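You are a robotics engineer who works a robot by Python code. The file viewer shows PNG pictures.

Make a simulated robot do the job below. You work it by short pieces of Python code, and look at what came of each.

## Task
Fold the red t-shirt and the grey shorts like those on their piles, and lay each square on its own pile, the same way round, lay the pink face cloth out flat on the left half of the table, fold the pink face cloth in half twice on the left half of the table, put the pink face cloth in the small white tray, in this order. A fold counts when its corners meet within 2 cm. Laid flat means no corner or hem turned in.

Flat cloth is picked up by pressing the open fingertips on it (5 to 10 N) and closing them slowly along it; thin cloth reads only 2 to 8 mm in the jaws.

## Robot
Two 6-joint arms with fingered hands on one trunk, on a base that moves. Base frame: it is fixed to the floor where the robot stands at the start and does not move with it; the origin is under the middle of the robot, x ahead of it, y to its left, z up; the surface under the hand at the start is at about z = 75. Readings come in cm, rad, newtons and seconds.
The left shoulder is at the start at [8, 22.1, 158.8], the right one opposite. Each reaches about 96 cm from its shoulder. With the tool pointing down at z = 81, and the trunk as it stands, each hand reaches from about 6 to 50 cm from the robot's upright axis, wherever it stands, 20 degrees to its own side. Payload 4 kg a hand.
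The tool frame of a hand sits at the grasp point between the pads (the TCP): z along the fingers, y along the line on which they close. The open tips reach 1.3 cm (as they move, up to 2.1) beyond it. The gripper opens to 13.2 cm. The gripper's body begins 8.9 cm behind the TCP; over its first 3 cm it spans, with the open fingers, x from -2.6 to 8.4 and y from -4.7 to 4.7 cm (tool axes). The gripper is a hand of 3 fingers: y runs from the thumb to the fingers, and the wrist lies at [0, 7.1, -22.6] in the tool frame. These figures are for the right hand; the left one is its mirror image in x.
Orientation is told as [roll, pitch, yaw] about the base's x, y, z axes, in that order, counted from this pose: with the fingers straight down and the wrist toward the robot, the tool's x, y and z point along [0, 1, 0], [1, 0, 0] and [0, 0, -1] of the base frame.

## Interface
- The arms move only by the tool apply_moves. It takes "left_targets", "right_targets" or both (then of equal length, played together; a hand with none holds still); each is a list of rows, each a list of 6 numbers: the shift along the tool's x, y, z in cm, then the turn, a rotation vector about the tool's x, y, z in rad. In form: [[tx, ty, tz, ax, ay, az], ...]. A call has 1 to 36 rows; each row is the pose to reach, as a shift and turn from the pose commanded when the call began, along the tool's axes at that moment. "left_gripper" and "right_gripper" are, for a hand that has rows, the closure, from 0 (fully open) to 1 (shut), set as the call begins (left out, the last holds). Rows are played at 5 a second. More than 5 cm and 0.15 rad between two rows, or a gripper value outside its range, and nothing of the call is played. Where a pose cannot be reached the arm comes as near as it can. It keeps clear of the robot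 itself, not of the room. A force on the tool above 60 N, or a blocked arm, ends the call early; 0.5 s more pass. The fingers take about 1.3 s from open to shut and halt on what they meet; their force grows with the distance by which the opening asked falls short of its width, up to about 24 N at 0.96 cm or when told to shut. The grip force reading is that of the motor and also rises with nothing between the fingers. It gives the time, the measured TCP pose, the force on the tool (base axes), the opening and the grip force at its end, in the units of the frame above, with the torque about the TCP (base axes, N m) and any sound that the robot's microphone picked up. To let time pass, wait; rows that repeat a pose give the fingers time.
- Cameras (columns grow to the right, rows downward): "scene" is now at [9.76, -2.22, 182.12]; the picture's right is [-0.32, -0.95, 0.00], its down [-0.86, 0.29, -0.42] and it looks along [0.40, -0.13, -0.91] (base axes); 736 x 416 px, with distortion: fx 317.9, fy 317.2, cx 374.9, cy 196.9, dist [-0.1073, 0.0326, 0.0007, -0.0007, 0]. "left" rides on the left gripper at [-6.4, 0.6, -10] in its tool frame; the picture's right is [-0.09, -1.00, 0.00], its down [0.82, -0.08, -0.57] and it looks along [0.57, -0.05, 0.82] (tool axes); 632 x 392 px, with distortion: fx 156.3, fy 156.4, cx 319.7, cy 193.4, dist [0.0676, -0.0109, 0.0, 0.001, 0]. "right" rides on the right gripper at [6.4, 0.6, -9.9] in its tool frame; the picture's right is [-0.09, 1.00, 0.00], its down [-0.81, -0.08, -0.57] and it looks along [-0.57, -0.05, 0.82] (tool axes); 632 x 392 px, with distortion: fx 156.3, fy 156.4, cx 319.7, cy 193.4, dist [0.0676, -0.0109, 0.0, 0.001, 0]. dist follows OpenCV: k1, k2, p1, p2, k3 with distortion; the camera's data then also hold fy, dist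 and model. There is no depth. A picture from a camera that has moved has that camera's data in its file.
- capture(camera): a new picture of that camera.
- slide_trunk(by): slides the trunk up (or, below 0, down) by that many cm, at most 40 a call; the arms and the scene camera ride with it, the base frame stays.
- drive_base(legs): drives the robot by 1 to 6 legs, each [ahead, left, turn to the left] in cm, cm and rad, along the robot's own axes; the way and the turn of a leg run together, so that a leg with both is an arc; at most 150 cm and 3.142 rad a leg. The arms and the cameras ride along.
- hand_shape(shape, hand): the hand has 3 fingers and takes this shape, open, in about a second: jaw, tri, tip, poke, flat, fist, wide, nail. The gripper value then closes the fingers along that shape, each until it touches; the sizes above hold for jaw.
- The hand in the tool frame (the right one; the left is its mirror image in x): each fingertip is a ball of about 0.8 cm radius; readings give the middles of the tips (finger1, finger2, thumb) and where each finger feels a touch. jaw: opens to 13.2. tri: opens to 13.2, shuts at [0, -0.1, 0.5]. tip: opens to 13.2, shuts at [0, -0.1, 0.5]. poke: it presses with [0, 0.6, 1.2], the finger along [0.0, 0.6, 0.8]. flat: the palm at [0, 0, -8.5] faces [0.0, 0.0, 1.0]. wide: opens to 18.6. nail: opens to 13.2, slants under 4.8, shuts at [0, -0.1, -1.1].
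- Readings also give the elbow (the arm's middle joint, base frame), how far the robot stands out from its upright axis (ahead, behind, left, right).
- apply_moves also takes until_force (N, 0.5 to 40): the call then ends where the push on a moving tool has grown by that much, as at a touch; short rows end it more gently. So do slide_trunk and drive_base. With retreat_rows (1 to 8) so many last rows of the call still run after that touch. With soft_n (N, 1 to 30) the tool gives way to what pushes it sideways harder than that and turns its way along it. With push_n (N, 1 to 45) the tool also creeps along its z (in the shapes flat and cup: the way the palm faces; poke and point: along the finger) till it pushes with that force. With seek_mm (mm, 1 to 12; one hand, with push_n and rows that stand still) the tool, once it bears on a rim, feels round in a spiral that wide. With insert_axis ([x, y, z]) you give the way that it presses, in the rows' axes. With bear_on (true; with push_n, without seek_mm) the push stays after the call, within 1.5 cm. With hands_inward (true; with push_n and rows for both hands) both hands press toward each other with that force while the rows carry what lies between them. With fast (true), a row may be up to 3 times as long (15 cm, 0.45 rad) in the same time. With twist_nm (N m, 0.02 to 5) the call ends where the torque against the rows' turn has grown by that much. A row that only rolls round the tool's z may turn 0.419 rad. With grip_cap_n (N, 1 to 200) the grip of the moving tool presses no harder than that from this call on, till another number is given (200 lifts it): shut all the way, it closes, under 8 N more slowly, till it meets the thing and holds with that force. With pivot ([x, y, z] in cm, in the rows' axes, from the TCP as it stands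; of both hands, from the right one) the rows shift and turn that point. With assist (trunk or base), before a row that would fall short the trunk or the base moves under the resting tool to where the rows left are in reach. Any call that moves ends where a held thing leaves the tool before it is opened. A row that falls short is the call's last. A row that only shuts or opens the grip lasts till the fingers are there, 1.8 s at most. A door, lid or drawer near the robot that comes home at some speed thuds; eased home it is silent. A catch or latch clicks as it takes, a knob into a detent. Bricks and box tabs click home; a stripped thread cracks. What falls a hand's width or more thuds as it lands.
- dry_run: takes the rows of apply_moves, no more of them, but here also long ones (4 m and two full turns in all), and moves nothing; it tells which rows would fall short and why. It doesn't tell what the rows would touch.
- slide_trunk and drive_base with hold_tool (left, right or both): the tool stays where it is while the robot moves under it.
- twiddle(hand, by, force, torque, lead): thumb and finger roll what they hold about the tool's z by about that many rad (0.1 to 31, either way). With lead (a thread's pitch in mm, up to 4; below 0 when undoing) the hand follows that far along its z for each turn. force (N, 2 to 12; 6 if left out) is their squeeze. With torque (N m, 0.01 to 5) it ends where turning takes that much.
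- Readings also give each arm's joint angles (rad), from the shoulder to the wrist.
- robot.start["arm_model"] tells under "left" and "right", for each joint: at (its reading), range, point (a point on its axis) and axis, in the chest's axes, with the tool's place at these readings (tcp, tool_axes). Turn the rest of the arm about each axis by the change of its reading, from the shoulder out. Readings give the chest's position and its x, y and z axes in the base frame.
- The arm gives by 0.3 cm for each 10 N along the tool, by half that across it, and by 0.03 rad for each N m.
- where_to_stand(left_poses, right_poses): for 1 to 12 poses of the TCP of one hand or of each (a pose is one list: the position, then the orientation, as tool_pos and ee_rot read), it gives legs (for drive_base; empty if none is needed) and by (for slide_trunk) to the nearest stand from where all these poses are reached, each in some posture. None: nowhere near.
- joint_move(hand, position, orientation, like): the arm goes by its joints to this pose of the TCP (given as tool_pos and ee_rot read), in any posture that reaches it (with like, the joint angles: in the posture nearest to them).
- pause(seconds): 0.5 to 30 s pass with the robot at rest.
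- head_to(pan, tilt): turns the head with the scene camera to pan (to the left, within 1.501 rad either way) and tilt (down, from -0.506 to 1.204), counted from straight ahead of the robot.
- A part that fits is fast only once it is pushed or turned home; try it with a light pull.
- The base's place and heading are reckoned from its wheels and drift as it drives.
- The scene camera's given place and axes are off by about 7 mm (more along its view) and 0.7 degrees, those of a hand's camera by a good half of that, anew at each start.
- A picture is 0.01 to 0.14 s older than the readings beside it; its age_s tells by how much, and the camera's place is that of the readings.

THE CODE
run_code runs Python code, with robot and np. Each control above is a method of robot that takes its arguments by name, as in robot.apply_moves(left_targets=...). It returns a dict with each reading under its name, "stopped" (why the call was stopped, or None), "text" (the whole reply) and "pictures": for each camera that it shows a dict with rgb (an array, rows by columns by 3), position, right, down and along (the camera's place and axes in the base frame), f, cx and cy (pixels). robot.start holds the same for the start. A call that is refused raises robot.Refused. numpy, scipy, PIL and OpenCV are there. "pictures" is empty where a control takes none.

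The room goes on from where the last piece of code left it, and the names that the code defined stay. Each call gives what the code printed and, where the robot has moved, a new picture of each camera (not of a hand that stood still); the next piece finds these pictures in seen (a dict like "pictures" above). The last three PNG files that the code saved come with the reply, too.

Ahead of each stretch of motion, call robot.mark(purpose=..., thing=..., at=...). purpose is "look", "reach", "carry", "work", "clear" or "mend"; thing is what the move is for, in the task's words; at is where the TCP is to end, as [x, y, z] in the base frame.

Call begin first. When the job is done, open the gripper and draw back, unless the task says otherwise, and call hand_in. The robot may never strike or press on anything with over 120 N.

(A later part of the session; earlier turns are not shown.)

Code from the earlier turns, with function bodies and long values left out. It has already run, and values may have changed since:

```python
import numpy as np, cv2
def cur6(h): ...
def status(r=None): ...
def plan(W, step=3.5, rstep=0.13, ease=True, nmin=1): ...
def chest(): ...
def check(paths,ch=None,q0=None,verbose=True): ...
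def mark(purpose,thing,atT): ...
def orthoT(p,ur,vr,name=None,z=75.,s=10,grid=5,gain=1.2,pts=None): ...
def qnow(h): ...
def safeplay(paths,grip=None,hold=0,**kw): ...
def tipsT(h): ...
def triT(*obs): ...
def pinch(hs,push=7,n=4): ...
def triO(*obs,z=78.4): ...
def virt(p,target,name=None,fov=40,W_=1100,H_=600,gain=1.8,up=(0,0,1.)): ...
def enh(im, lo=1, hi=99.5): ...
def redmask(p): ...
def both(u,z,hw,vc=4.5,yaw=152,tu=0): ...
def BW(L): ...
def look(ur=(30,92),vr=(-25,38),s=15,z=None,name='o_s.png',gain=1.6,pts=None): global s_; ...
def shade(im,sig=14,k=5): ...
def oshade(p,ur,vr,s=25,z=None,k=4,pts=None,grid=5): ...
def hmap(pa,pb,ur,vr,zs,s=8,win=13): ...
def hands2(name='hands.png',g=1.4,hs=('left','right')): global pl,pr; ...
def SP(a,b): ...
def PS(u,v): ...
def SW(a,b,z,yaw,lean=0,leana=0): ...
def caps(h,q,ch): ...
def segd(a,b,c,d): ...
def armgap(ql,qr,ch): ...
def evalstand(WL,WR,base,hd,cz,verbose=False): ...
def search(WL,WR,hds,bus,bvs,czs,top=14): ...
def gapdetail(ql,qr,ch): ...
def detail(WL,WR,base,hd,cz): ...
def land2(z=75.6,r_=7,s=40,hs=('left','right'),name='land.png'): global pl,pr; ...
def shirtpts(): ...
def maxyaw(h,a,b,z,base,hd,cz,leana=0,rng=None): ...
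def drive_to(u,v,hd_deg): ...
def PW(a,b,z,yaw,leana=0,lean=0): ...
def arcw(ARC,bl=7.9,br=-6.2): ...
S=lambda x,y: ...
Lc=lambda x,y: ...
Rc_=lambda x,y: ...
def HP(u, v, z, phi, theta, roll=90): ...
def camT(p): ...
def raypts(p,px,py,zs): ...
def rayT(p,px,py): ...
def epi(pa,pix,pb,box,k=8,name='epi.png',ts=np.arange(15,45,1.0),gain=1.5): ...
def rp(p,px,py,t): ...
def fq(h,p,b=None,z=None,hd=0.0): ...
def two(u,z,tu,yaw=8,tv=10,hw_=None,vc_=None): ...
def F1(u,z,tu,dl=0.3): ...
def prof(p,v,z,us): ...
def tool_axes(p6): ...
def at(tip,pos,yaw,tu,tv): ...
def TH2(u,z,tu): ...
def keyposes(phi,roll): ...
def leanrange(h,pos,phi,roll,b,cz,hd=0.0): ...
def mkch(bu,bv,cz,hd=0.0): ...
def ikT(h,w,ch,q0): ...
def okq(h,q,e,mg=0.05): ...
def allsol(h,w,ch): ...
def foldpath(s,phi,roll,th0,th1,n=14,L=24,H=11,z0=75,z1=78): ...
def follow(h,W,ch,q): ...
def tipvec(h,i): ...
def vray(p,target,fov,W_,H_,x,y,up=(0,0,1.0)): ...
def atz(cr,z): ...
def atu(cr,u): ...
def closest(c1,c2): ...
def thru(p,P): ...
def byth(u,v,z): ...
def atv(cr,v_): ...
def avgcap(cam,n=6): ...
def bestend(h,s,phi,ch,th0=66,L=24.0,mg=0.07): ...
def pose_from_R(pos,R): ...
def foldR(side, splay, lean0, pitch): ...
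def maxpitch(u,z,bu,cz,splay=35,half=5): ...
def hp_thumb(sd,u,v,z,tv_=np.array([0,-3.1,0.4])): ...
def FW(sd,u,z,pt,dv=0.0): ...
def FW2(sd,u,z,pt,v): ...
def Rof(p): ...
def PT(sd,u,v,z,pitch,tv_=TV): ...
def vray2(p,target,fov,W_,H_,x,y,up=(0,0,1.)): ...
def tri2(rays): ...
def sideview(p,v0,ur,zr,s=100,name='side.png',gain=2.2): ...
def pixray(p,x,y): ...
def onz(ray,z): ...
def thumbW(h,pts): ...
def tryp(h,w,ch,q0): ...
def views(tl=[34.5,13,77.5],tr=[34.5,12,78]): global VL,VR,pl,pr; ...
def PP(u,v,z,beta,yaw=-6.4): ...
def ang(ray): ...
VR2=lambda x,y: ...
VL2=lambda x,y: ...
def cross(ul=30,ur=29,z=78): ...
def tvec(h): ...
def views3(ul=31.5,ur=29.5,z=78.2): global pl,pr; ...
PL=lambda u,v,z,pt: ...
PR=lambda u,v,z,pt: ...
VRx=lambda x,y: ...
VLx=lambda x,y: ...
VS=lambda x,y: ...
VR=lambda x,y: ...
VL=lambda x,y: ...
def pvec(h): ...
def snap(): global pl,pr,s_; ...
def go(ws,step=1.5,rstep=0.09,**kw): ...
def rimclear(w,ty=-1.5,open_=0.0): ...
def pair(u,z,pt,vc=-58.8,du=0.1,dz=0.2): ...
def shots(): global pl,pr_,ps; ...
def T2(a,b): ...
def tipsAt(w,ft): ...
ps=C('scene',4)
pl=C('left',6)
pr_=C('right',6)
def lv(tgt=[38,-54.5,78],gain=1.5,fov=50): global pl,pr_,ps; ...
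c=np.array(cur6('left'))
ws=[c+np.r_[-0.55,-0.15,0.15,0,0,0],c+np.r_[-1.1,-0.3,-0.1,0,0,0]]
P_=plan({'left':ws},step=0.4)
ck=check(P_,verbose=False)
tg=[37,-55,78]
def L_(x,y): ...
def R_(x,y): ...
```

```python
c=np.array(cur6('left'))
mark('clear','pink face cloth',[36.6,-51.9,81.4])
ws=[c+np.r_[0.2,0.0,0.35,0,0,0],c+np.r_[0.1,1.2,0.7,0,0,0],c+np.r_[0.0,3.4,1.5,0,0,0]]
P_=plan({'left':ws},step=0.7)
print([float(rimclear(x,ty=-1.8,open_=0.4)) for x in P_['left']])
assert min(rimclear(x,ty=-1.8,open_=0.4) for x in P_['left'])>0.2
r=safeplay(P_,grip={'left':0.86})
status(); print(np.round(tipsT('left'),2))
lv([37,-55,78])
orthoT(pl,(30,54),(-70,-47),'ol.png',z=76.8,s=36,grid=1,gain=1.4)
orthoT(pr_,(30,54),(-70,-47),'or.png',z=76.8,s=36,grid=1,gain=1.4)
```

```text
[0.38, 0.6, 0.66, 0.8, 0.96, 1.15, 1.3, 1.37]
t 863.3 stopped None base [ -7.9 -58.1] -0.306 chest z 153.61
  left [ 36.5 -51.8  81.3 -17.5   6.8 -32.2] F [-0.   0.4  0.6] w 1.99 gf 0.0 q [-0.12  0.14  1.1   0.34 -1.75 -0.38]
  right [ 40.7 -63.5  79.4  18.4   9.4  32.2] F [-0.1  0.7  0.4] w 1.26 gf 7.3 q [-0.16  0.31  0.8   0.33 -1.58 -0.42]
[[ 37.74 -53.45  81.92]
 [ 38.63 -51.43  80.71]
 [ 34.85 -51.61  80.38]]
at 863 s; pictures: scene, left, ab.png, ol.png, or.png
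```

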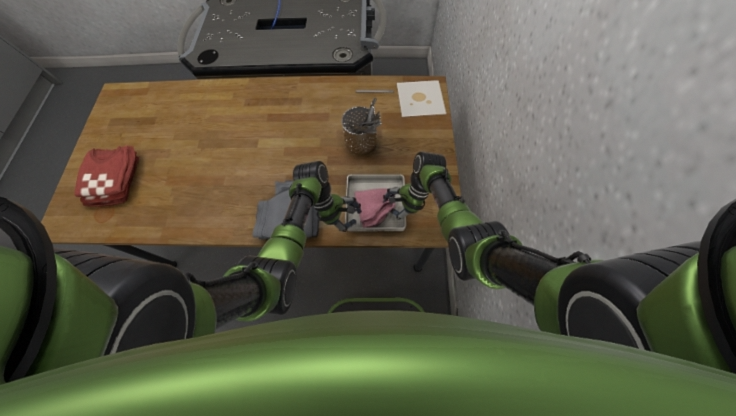

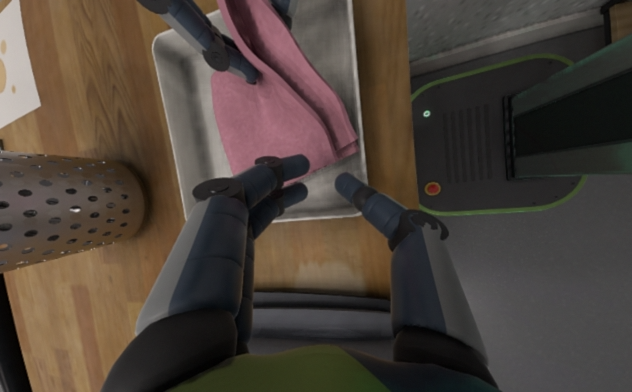

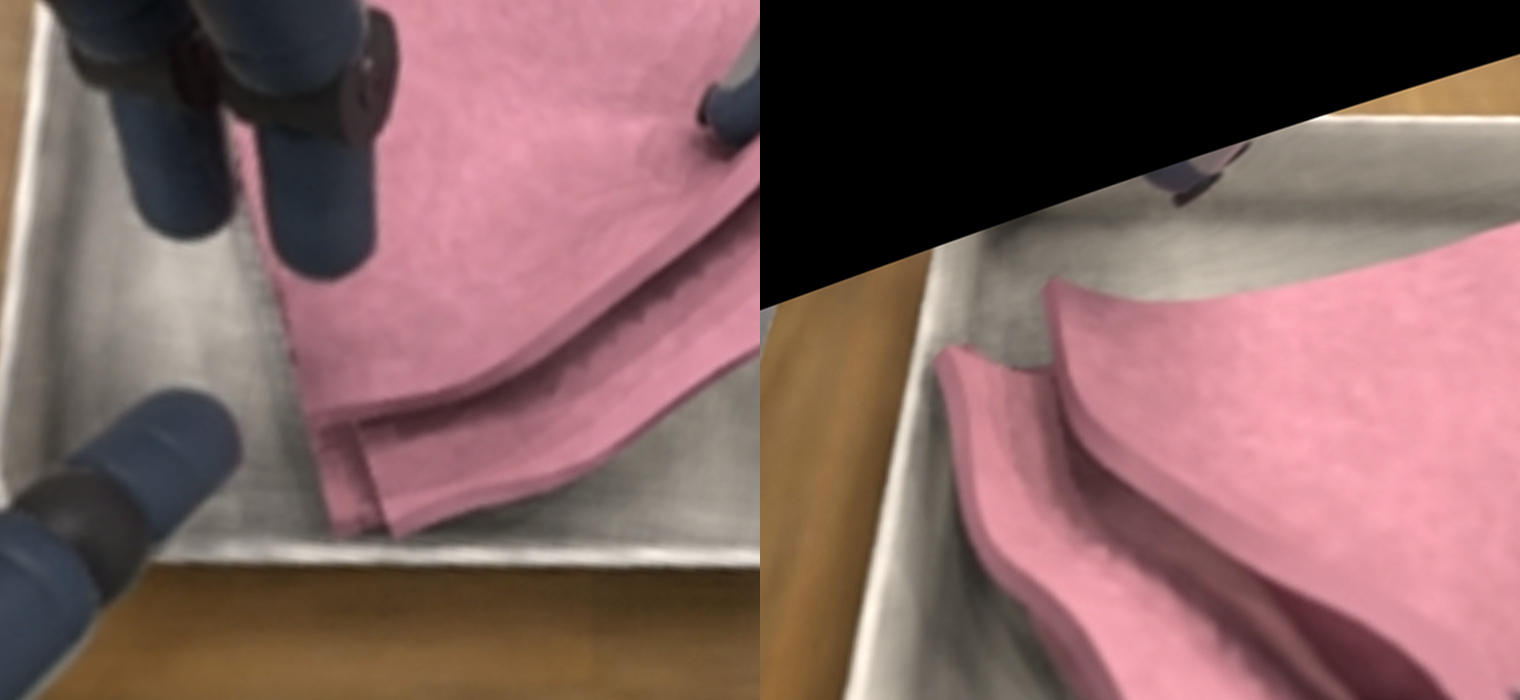

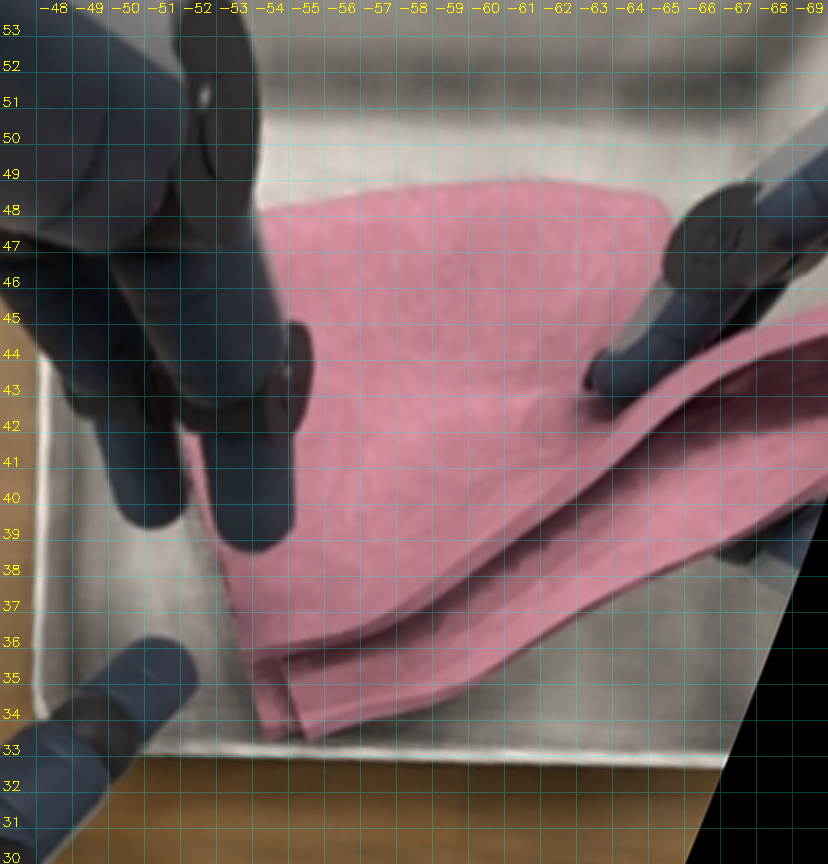

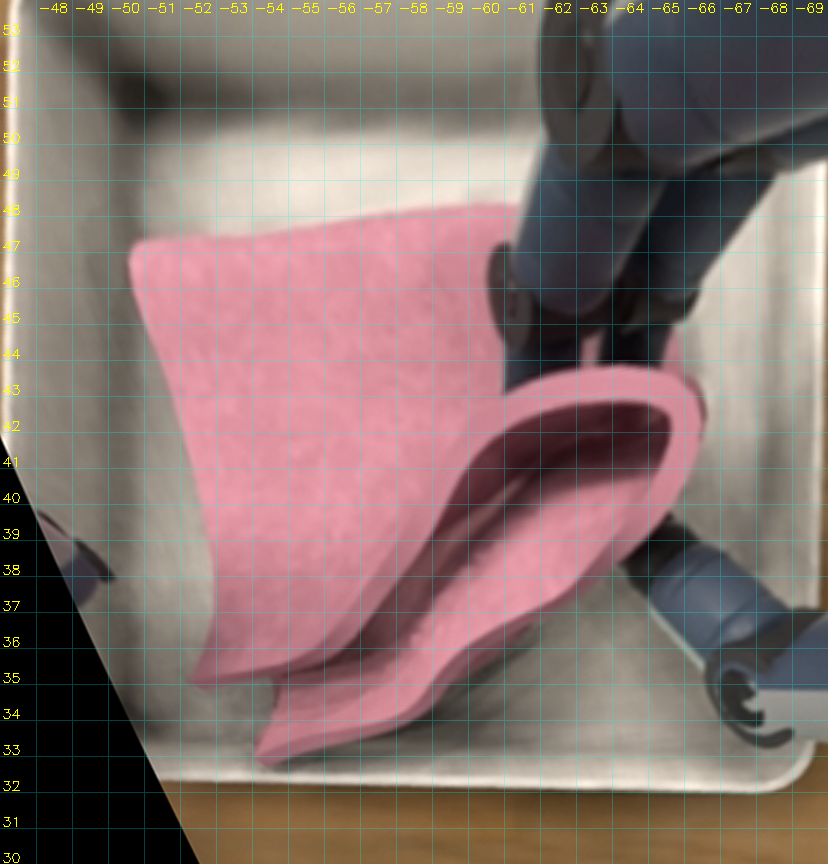

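```python
th,tv_l=tvec('left'); ftl=np.array(r['left_fingertips']); print(tv_l)
qr=qnow('right')
for pt in [46,50,54]:
  for (u,v,z) in [(42.0,-55.0,77.5),(43.5,-55.6,77.5),(42.0,-55.6,77.5),(43.7,-56.2,77.5)]:
    w=PT(1,u,v,z,pt,tv_l)
    P_=plan({'left':[w]},step=1.5)
    ck=check(P_,verbose=False)
    ql=ck['left'][0][-1]
    g=gapdetail(ql,qr,chest())[0]
    print(pt,(u,v,z),np.round(w,1).tolist(),'rim',rimclear(w,ty=-1.8,open_=0.3),'gap',g,np.round(tipsAt(w,ftl)[:2],1).tolist(),round(ck['left'][1],2))
```

```text
[-0.   -1.86  0.46]
46 (42.0, -55.0, 77.5) [43.5, -55.2, 78.6, -20.1, 14.8, -32.3] rim 0.87 gap (2.8, 'cam', 'cam') [[44.6, -56.8, 79.5], [45.7, -54.8, 78.4]] 0.01
46 (43.5, -55.6, 77.5) [45.0, -55.8, 78.6, -20.1, 14.8, -32.3] rim 1.46 gap (2.7, 'cam', 'cam') [[46.1, -57.4, 79.5], [47.2, -55.4, 78.4]] 0.01
46 (42.0, -55.6, 77.5) [43.5, -55.8, 78.6, -20.1, 14.8, -32.3] rim 1.46 gap (2.3, 'cam', 'cam') [[44.6, -57.4, 79.5], [45.7, -55.4, 78.4]] 0.01
46 (43.7, -56.2, 77.5) [45.2, -56.4, 78.6, -20.1, 14.8, -32.3] rim 2.06 gap (2.3, 'cam', 'cam') [[46.3, -58.0, 79.5], [47.4, -56.0, 78.4]] 0.02
50 (42.0, -55.0, 77.5) [43.6, -55.2, 78.5, -18.9, 11.3, -32.1] rim 0.91 gap (3.0, 'cam', 'cam') [[44.7, -56.8, 79.3], [45.7, -54.8, 78.2]] 0.02
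50 (43.5, -55.6, 77.5) [45.1, -55.8, 78.5, -18.9, 11.3, -32.1] rim 1.5 gap (3.1, 'cam', 'cam') [[46.2, -57.4, 79.3], [47.2, -55.4, 78.2]] 0.01
50 (42.0, -55.6, 77.5) [43.6, -55.8, 78.5, -18.9, 11.3, -32.1] rim 1.5 gap (2.5, 'cam', 'cam') [[44.7, -57.4, 79.3], [45.7, -55.4, 78.2]] 0.02
50 (43.7, -56.2, 77.5) [45.3, -56.4, 78.5, -18.9, 11.3, -32.1] rim 2.09 gap (2.7, 'cam', 'cam') [[46.4, -58.0, 79.3], [47.4, -56.0, 78.2]] 0.01
54 (42.0, -55.0, 77.5) [43.7, -55.2, 78.4, -17.8, 7.7, -32.0] rim 0.99 gap (3.4, 'cam', 'cam') [[44.9, -56.8, 79.1], [45.8, -54.8, 77.9]] 0.01
54 (43.5, -55.6, 77.5) [45.2, -55.8, 78.4, -17.8, 7.7, -32.0] rim 1.56 gap (3.3, 'cam', 'cam') [[46.4, -57.4, 79.1], [47.3, -55.4, 77.9]] 1.62
54 (42.0, -55.6, 77.5) [43.7, -55.8, 78.4, -17.8, 7.7, -32.0] rim 1.56 gap (2.8, 'cam', 'cam') [[44.9, -57.4, 79.1], [45.8, -55.4, 77.9]] 0.02
54 (43.7, -56.2, 77.5) [45.4, -56.4, 78.4, -17.8, 7.7, -32.0] rim 2.14 gap (2.9, 'cam', 'cam') [[46.6, -58.0, 79.1], [47.5, -56.0, 77.9]] 1.22
at 863 s; pictures: none, as the robot has not moved
```

```python
mark('mend','pink face cloth',[43.6,-54.7,78.5])
ws=[PT(1,38.6,-52.0,80.7,52,tv_l),PT(1,41.3,-54.0,79.8,50,tv_l),PT(1,42.0,-54.5,78.5,49,tv_l)]
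P_=plan({'left':ws},step=1.3)
print([float(rimclear(x,ty=-1.8,open_=0.3)) for x in P_['left']])
ck=check(P_,verbose=False); print([gapdetail(q,qnow('right'),chest())[0][0] for q in ck['left'][0]])
assert min(rimclear(x,ty=-1.8,open_=0.3) for x in P_['left'])>0.2
r=safeplay(P_)
P_=plan({'left':[PT(1,42.0,-54.5,77.45,49,tv_l)]},step=0.3)
print([float(rimclear(x,ty=-1.8,open_=0.3)) for x in P_['left']])
r=safeplay(P_,hold=2,until_force=3.0)
status(); print(np.round(tipsT('left'),2), r['left_fingertips']); print(r['text'][-900:])
lv([39,-55,78],fov=60)
```

```text
[1.51, 1.86, 1.99, 2.12, 2.3, 1.99, 1.61, 1.09, 0.9]
[6.9, 6.7, 6.4, 6.1, 5.8, 5.2, 4.4, 3.8, 3.5, 3.4]
[0.9, 0.75, 0.61, 0.49, 0.42, 0.4]
STOPPED stopped in row 8 (left hand): the force on the tool changed by as much as was asked; the commanded pose now lies on the row's line, as far along as the tool got
t 867.6 stopped stopped in row 8 (left hand): the force on the tool changed by as much as was asked; the commanded pose now lies on the row's line, as far along as the tool got base [ -7.9 -58.1] -0.306 chest z 153.61
  left [ 43.6 -54.6  78.5 -19.   12.  -32.1] F [-0.7  0.4  3.7] w 1.86 gf 0.1 q [-0.17  0.39  0.65  0.34 -1.46 -0.42]
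  right [ 40.7 -63.5  79.4  18.4   9.4  32.2] F [0.  0.  0.7] w 1.26 gf 7.3 q [-0.16  0.31  0.8   0.33 -1.59 -0.42]
[[ 44.76 -56.23  79.29]
 [ 45.85 -54.22  78.13]
 [ 42.01 -54.39  77.52]] [[-1.28, 1.67, 0.46], [1.28, 1.79, 0.58], [-0.03, -1.87, 0.41]]
1]
right_ee_rot: [0.5, -0.32, -0.048]
right_wrist_force: [0.0, 0.0, 0.7]
right_mean force: [-0.24, 0.98, 0.52]
right_torque: [0.01, -0.01, 0.03]
right_grip_width: 1.26
right_grip_force: 7.3
right_shape: jaw
right_fingertips: [[1.22, 1.22, 0.38], [-1.19, 1.31, 0.42], [0.01, -1.33, 0.28]]
right_joint angles: [-0.162, 0.311, 0.0, 0.805, 0.333, -1.587, -0.421]
right_elbow: [-7.7, -79.2, 119.04]
left joints allow a turn about the tool's z of: [2.443, -0.524]
trunk travel left (down, up): [-78.9, 5.1]
robot x, y, heading: [-23.93, -53.48, -0.306]
stands out: [58.3, 29.0, 30.3, 30.3]
chest position: [-23.46, -53.4, 153.61]
chest axes: [[0.9542, -0.2993, -0.0023], [0.2993, 0.9542, 0.0], [0.0022, -0.0007, 1.0]]
head pan, tilt: [0.0, 1.15]
stopped in row 8 (left hand): the force on the tool changed by as much as was asked; the commanded pose now lies on the row's line, as far along as the tool got
at 868 s; pictures: scene, left, ab.png
```

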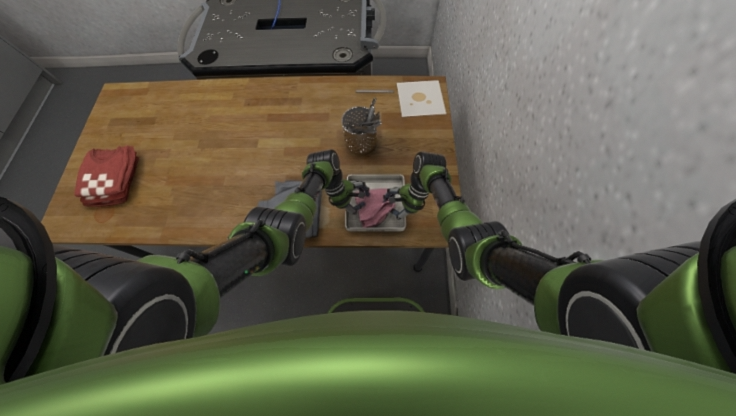

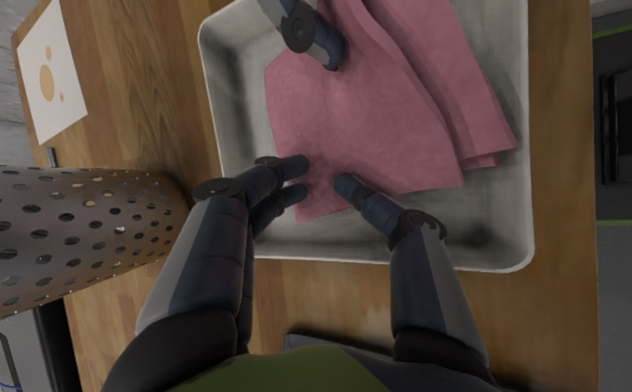

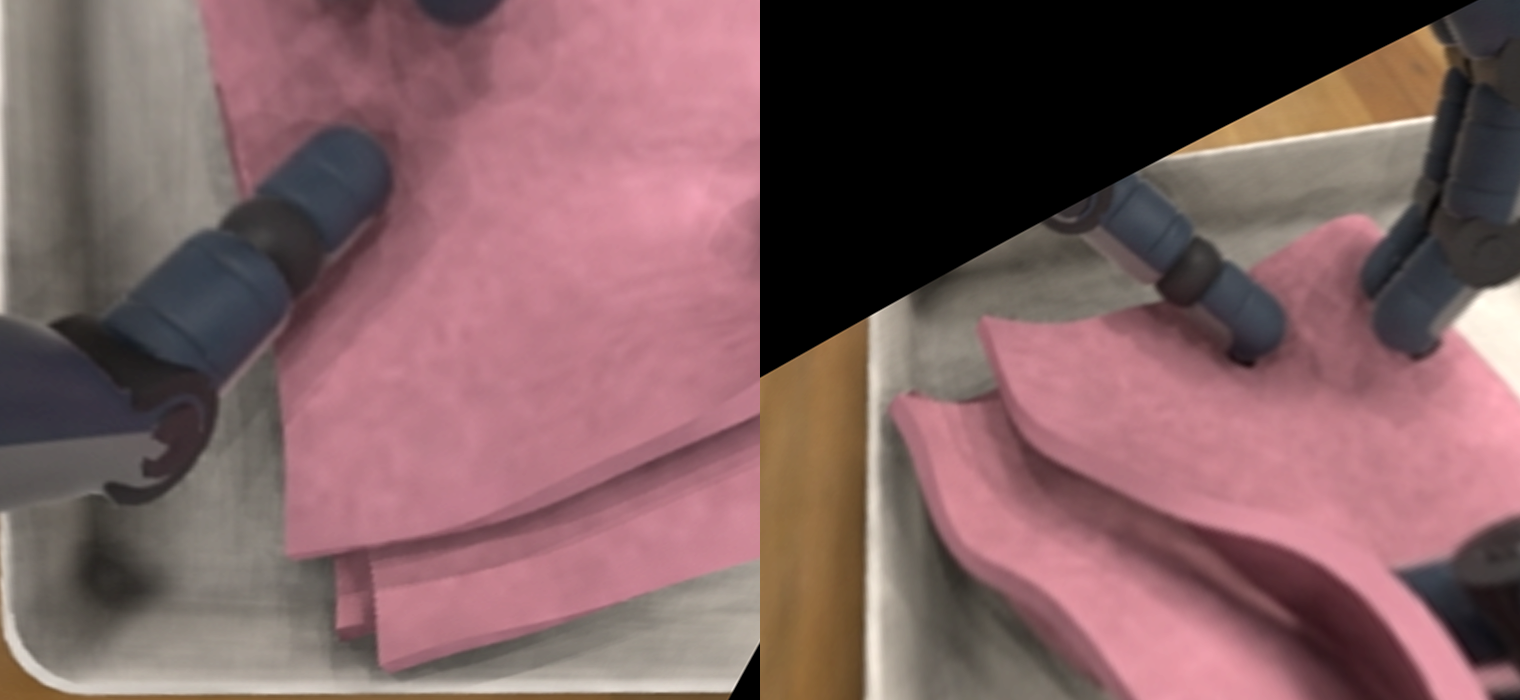

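```python
psD=ps
mark('mend','pink face cloth',[45.4,-55.1,78.6])
P_=plan({'left':[PT(1,42.4,-54.6,77.62,49,tv_l),PT(1,43.9,-55.0,77.62,49,tv_l)]},step=0.4)
ck=check(P_,verbose=False); print([gapdetail(q,qnow('right'),chest())[0][0] for q in ck['left'][0]],ck['left'][1])
r=safeplay(P_,hold=1)
status(); print(np.round(tipsT('left'),2), r['left_fingertips'])
lv([39,-55,78],fov=60)
orthoT(pl,(30,54),(-70,-47),'ol.png',z=76.8,s=36,grid=1,gain=1.4)
orthoT(ps,(30,56),(-71,-46),'os.png',z=79,s=32,grid=1,gain=1.4)
```

```text
[3.7, 3.5, 3.5, 3.5, 3.5, 3.6, 3.7, 3.7] 0.019442883776506402
t 869.5 stopped None base [ -7.9 -58.1] -0.306 chest z 153.61
  left [ 45.4 -55.3  78.8 -19.   12.  -32.1] F [-0.6 -0.3  0.7] w 1.9 gf 0.1 q [-0.17  0.5   0.48  0.35 -1.39 -0.44]
  right [ 40.7 -63.5  79.4  18.4   9.4  32.2] F [ 0.5 -0.4 -0.1] w 1.26 gf 7.3 q [-0.16  0.31  0.81  0.33 -1.59 -0.42]
[[ 46.55 -56.94  79.55]
 [ 47.63 -54.93  78.39]
 [ 43.79 -55.1   77.78]] [[-1.28, 1.67, 0.46], [1.28, 1.79, 0.58], [-0.03, -1.87, 0.41]]
at 869 s; pictures: scene, left, ab.png, ol.png, os.png
```

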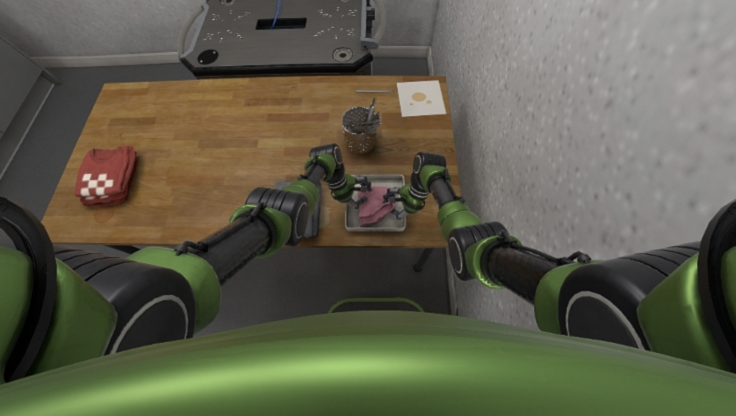

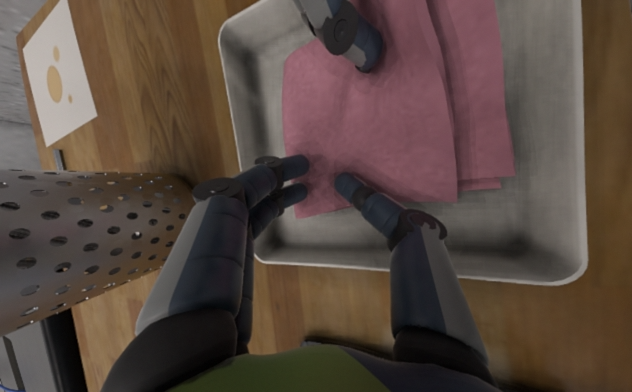

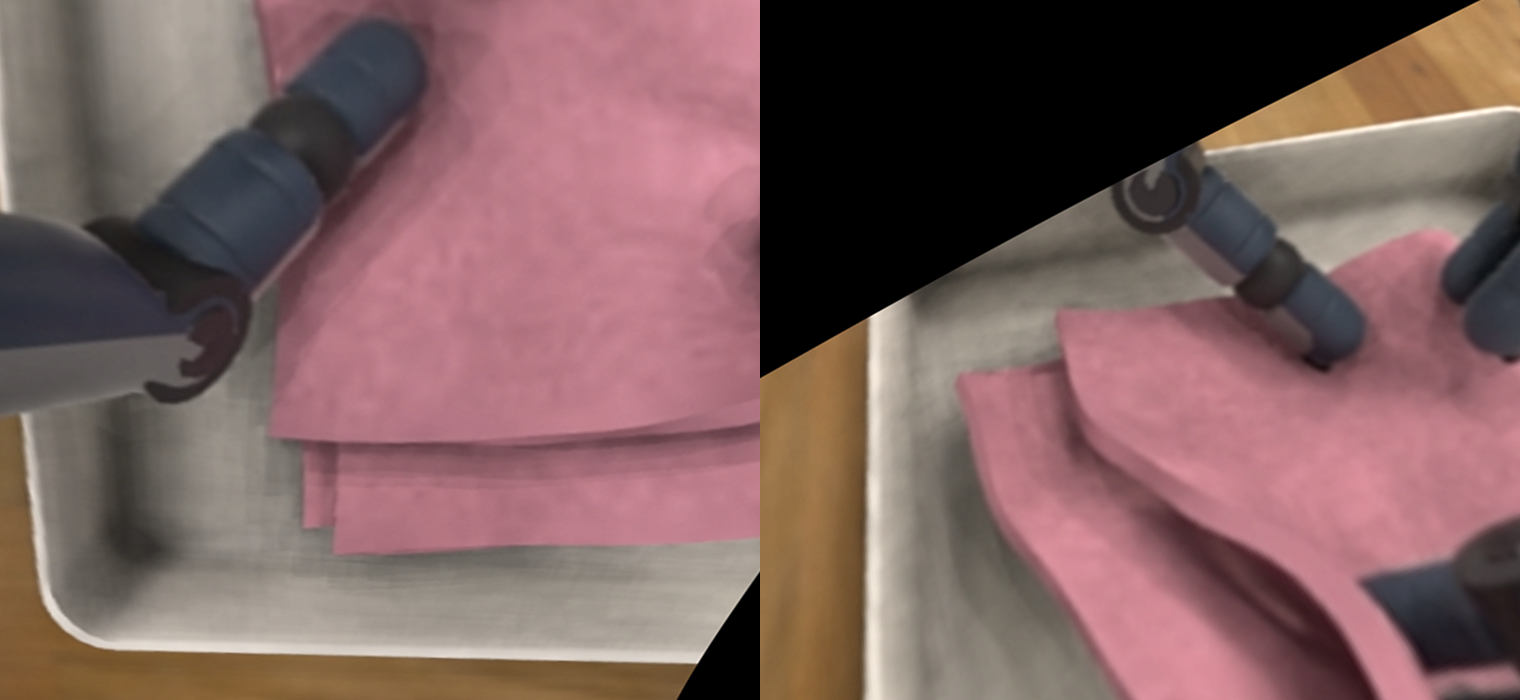

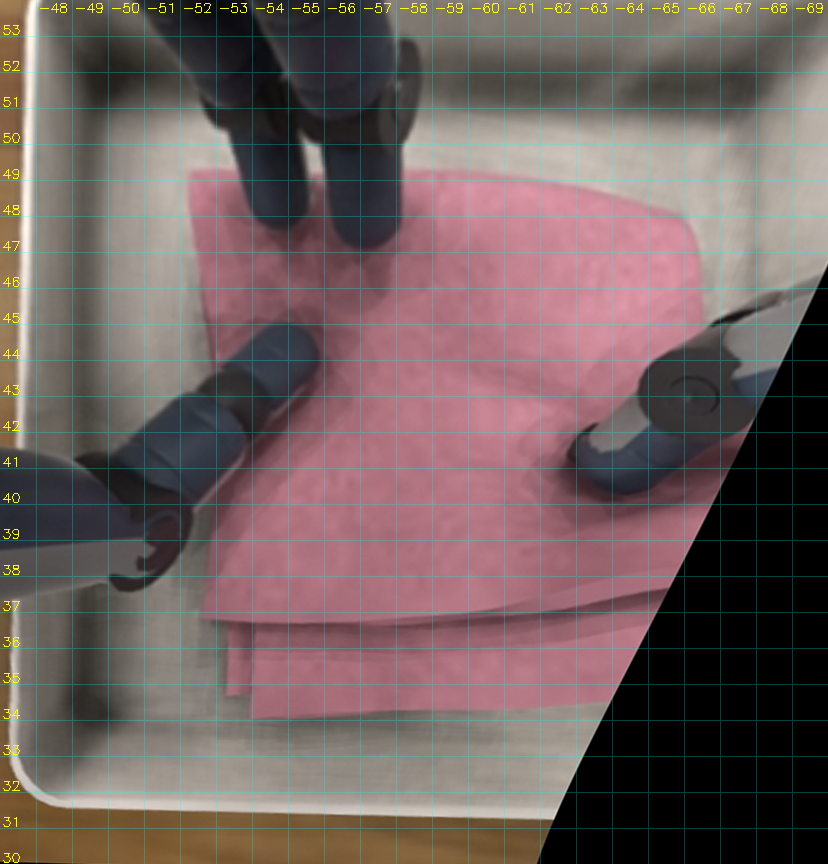

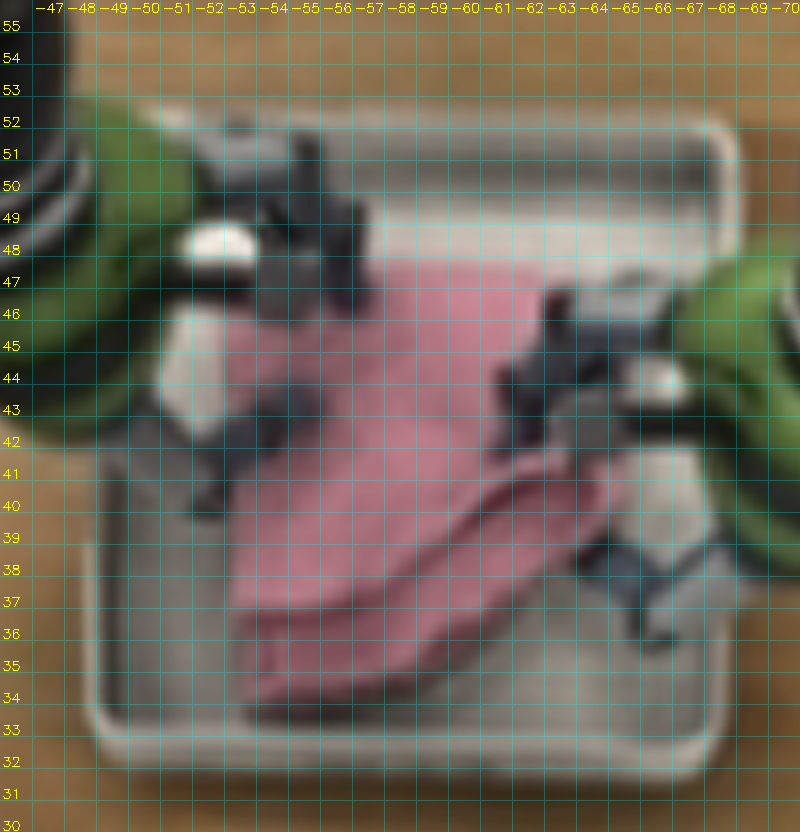

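```python
cl=np.array(cur6('left')); c=np.array(cur6('right'))
wsR=[c+np.r_[0,-0.1,0.35,0,0,0],c+np.r_[-0.3,-1.3,0.8,0,0,0],c+np.r_[-0.5,-3.0,1.5,0,0,0],c+np.r_[-0.7,-5.0,2.3,0,0,0]]
wl=cl+np.r_[0,0,-0.2,0,0,0]
P_=plan({'left':[wl]*4,'right':wsR},step=0.8)
print([float(rimclear(x,ty=-2.4,open_=0.6)) for x in P_['right']])
print([np.round(x[2],2) for x in P_['left']])
assert min(rimclear(x,ty=-2.4,open_=0.6) for x in P_['right'])>0.2
mark('clear','pink face cloth',[40.0,-68.5,81.7])
r=safeplay(P_,grip={'right':0.76})
status(); print(np.round(tipsT('right'),2))
lv([39,-59,77],fov=75)
orthoT(pl,(30,54),(-70,-47),'ol.png',z=76.8,s=36,grid=1,gain=1.4)
orthoT(pr_,(30,54),(-70,-47),'or.png',z=76.8,s=36,grid=1,gain=1.4)
```

```text
[0.79, 0.88, 1.06, 0.89, 0.68, 0.47, 0.43, 0.63, 0.72]
[np.float64(78.58), np.float64(78.58), np.float64(78.58), np.float64(78.58), np.float64(78.58), np.float64(78.58), np.float64(78.58), np.float64(78.58), np.float64(78.58)]
t 871.8 stopped None base [ -7.9 -58.1] -0.306 chest z 153.62
  left [ 45.6 -55.4  78.6 -19.1  12.1 -32.1] F [0.6 0.9 4. ] w 1.85 gf 0.1 q [-0.17  0.52  0.42  0.35 -1.36 -0.45]
  right [ 40.3 -68.6  81.8  18.4   9.4  32.2] F [ 0.2 -0.1  0.3] w 3.12 gf 0.0 q [-0.05  0.23  1.    0.28 -1.73 -0.48]
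[[ 42.13 -66.85  82.63]
 [ 43.07 -68.72  81.52]
 [ 38.03 -68.92  80.67]]
at 872 s; pictures: scene, right, ab.png, ol.png, or.png
```

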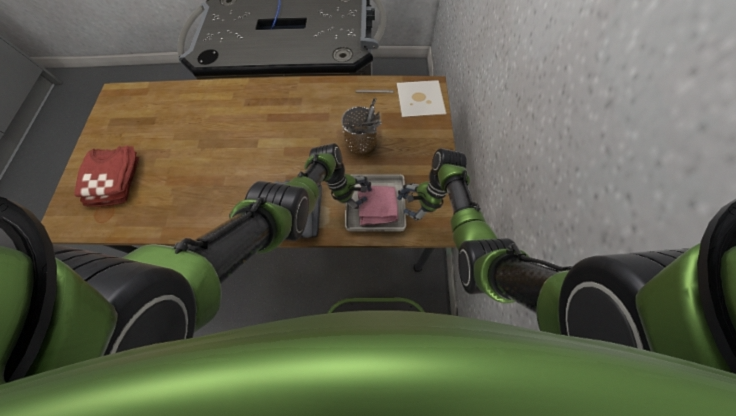

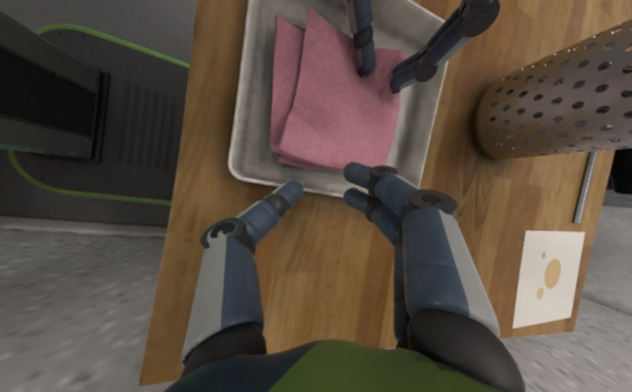

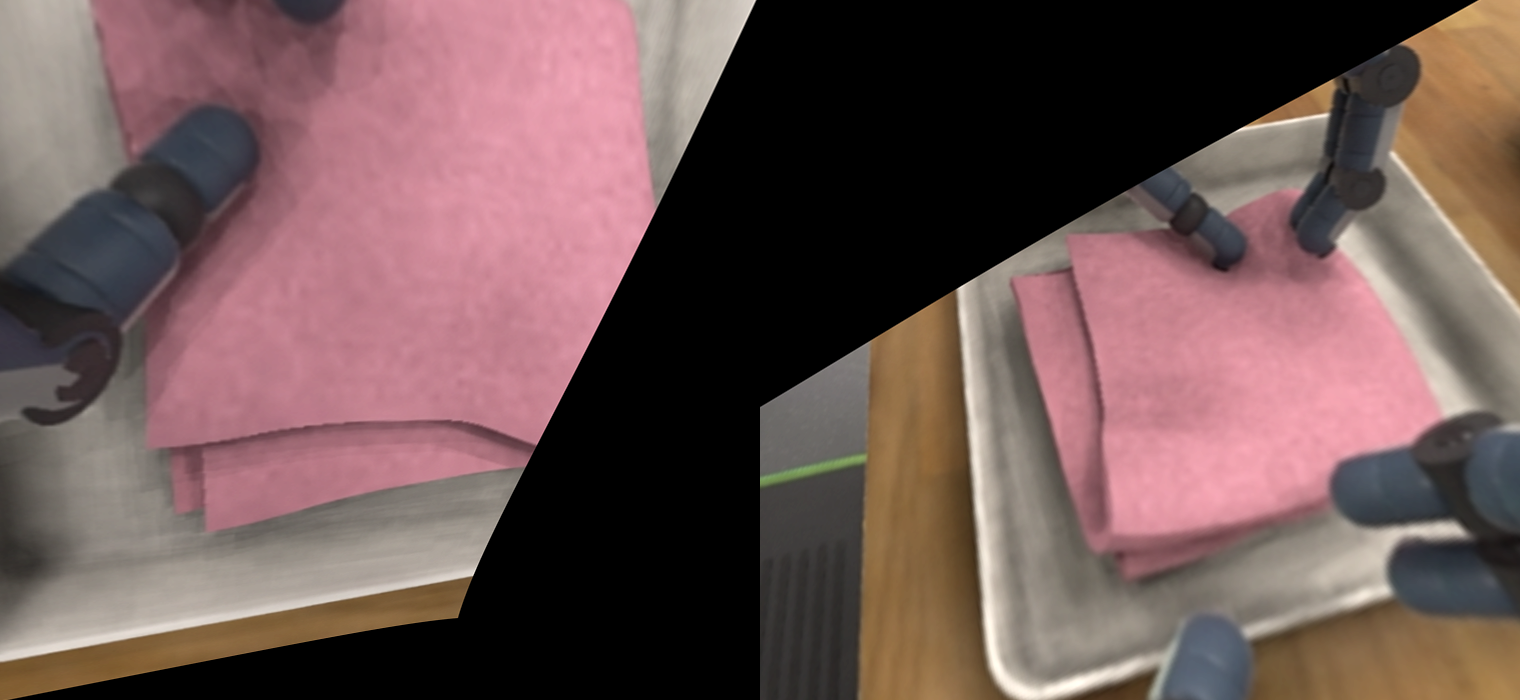

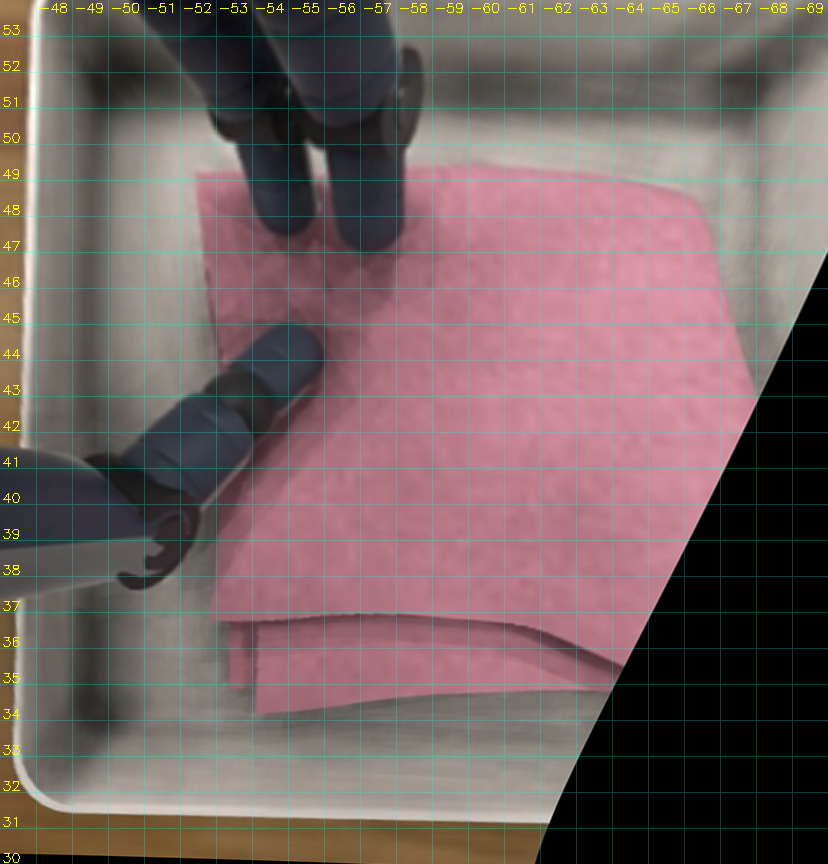

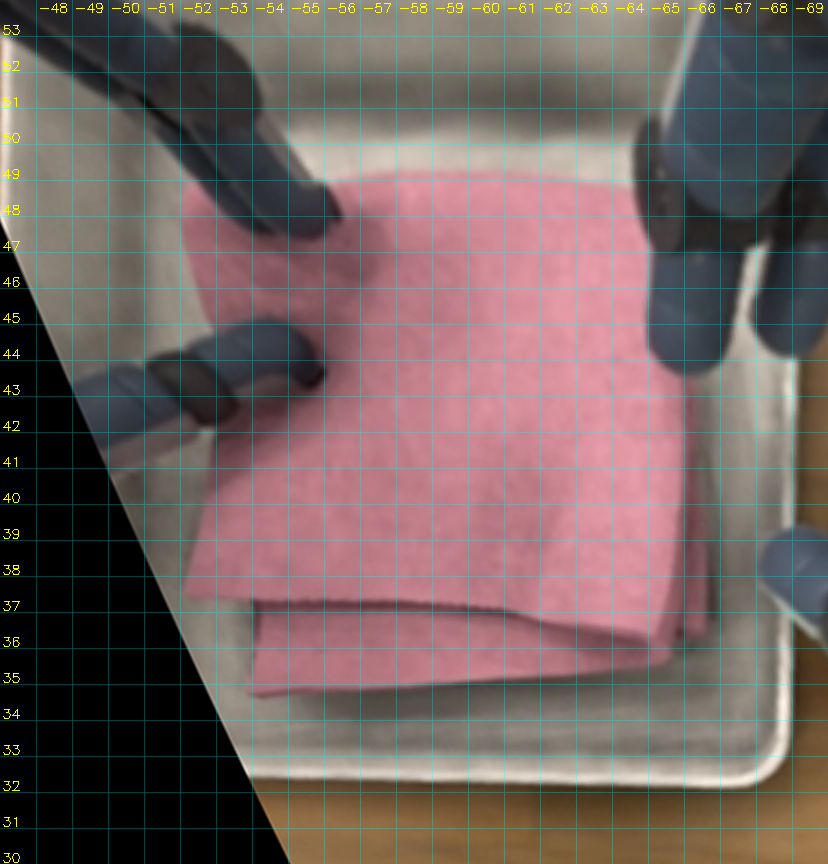

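```python
cl=np.array(cur6('left'))
mark('clear','pink face cloth',[42.0,-54.8,82.5])
ws=[cl+np.r_[0,0,1.3,0,0,0],cl+np.r_[-1.5,0.3,3.0,0,0,0],cl+np.r_[-3.6,0.6,3.9,0,0,0]]
P_=plan({'left':ws},step=1.2)
r=safeplay(P_)
status(); print(np.round(tipsT('left'),2))
lv([37,-55,77],fov=45)
orthoT(pl,(30,54),(-70,-47),'ol.png',z=76.8,s=36,grid=1,gain=1.4)
orthoT(pr_,(30,54),(-70,-47),'or.png',z=76.8,s=36,grid=1,gain=1.4)
print(camT(pl),camT(pr_))
```

```text
t 873.7 stopped None base [ -7.9 -58.1] -0.306 chest z 153.61
  left [ 41.9 -54.6  82.4 -19.1  12.1 -32.1] F [ 0.3 -0.  -0.5] w 1.98 gf 0.1 q [-0.18  0.23  1.02  0.35 -1.65 -0.34]
  right [ 40.3 -68.6  81.8  18.4   9.4  32.2] F [ 0.1 -0.5 -0.5] w 3.12 gf 0.1 q [-0.05  0.23  1.    0.28 -1.73 -0.48]
[[ 43.01 -56.27  83.21]
 [ 44.1  -54.2   82.14]
 [ 40.26 -54.35  81.37]]
[ 38.27 -54.52  93.58] [ 36.36 -68.47  93.3 ]
at 874 s; pictures: scene, left, ab.png, ol.png, or.png
```

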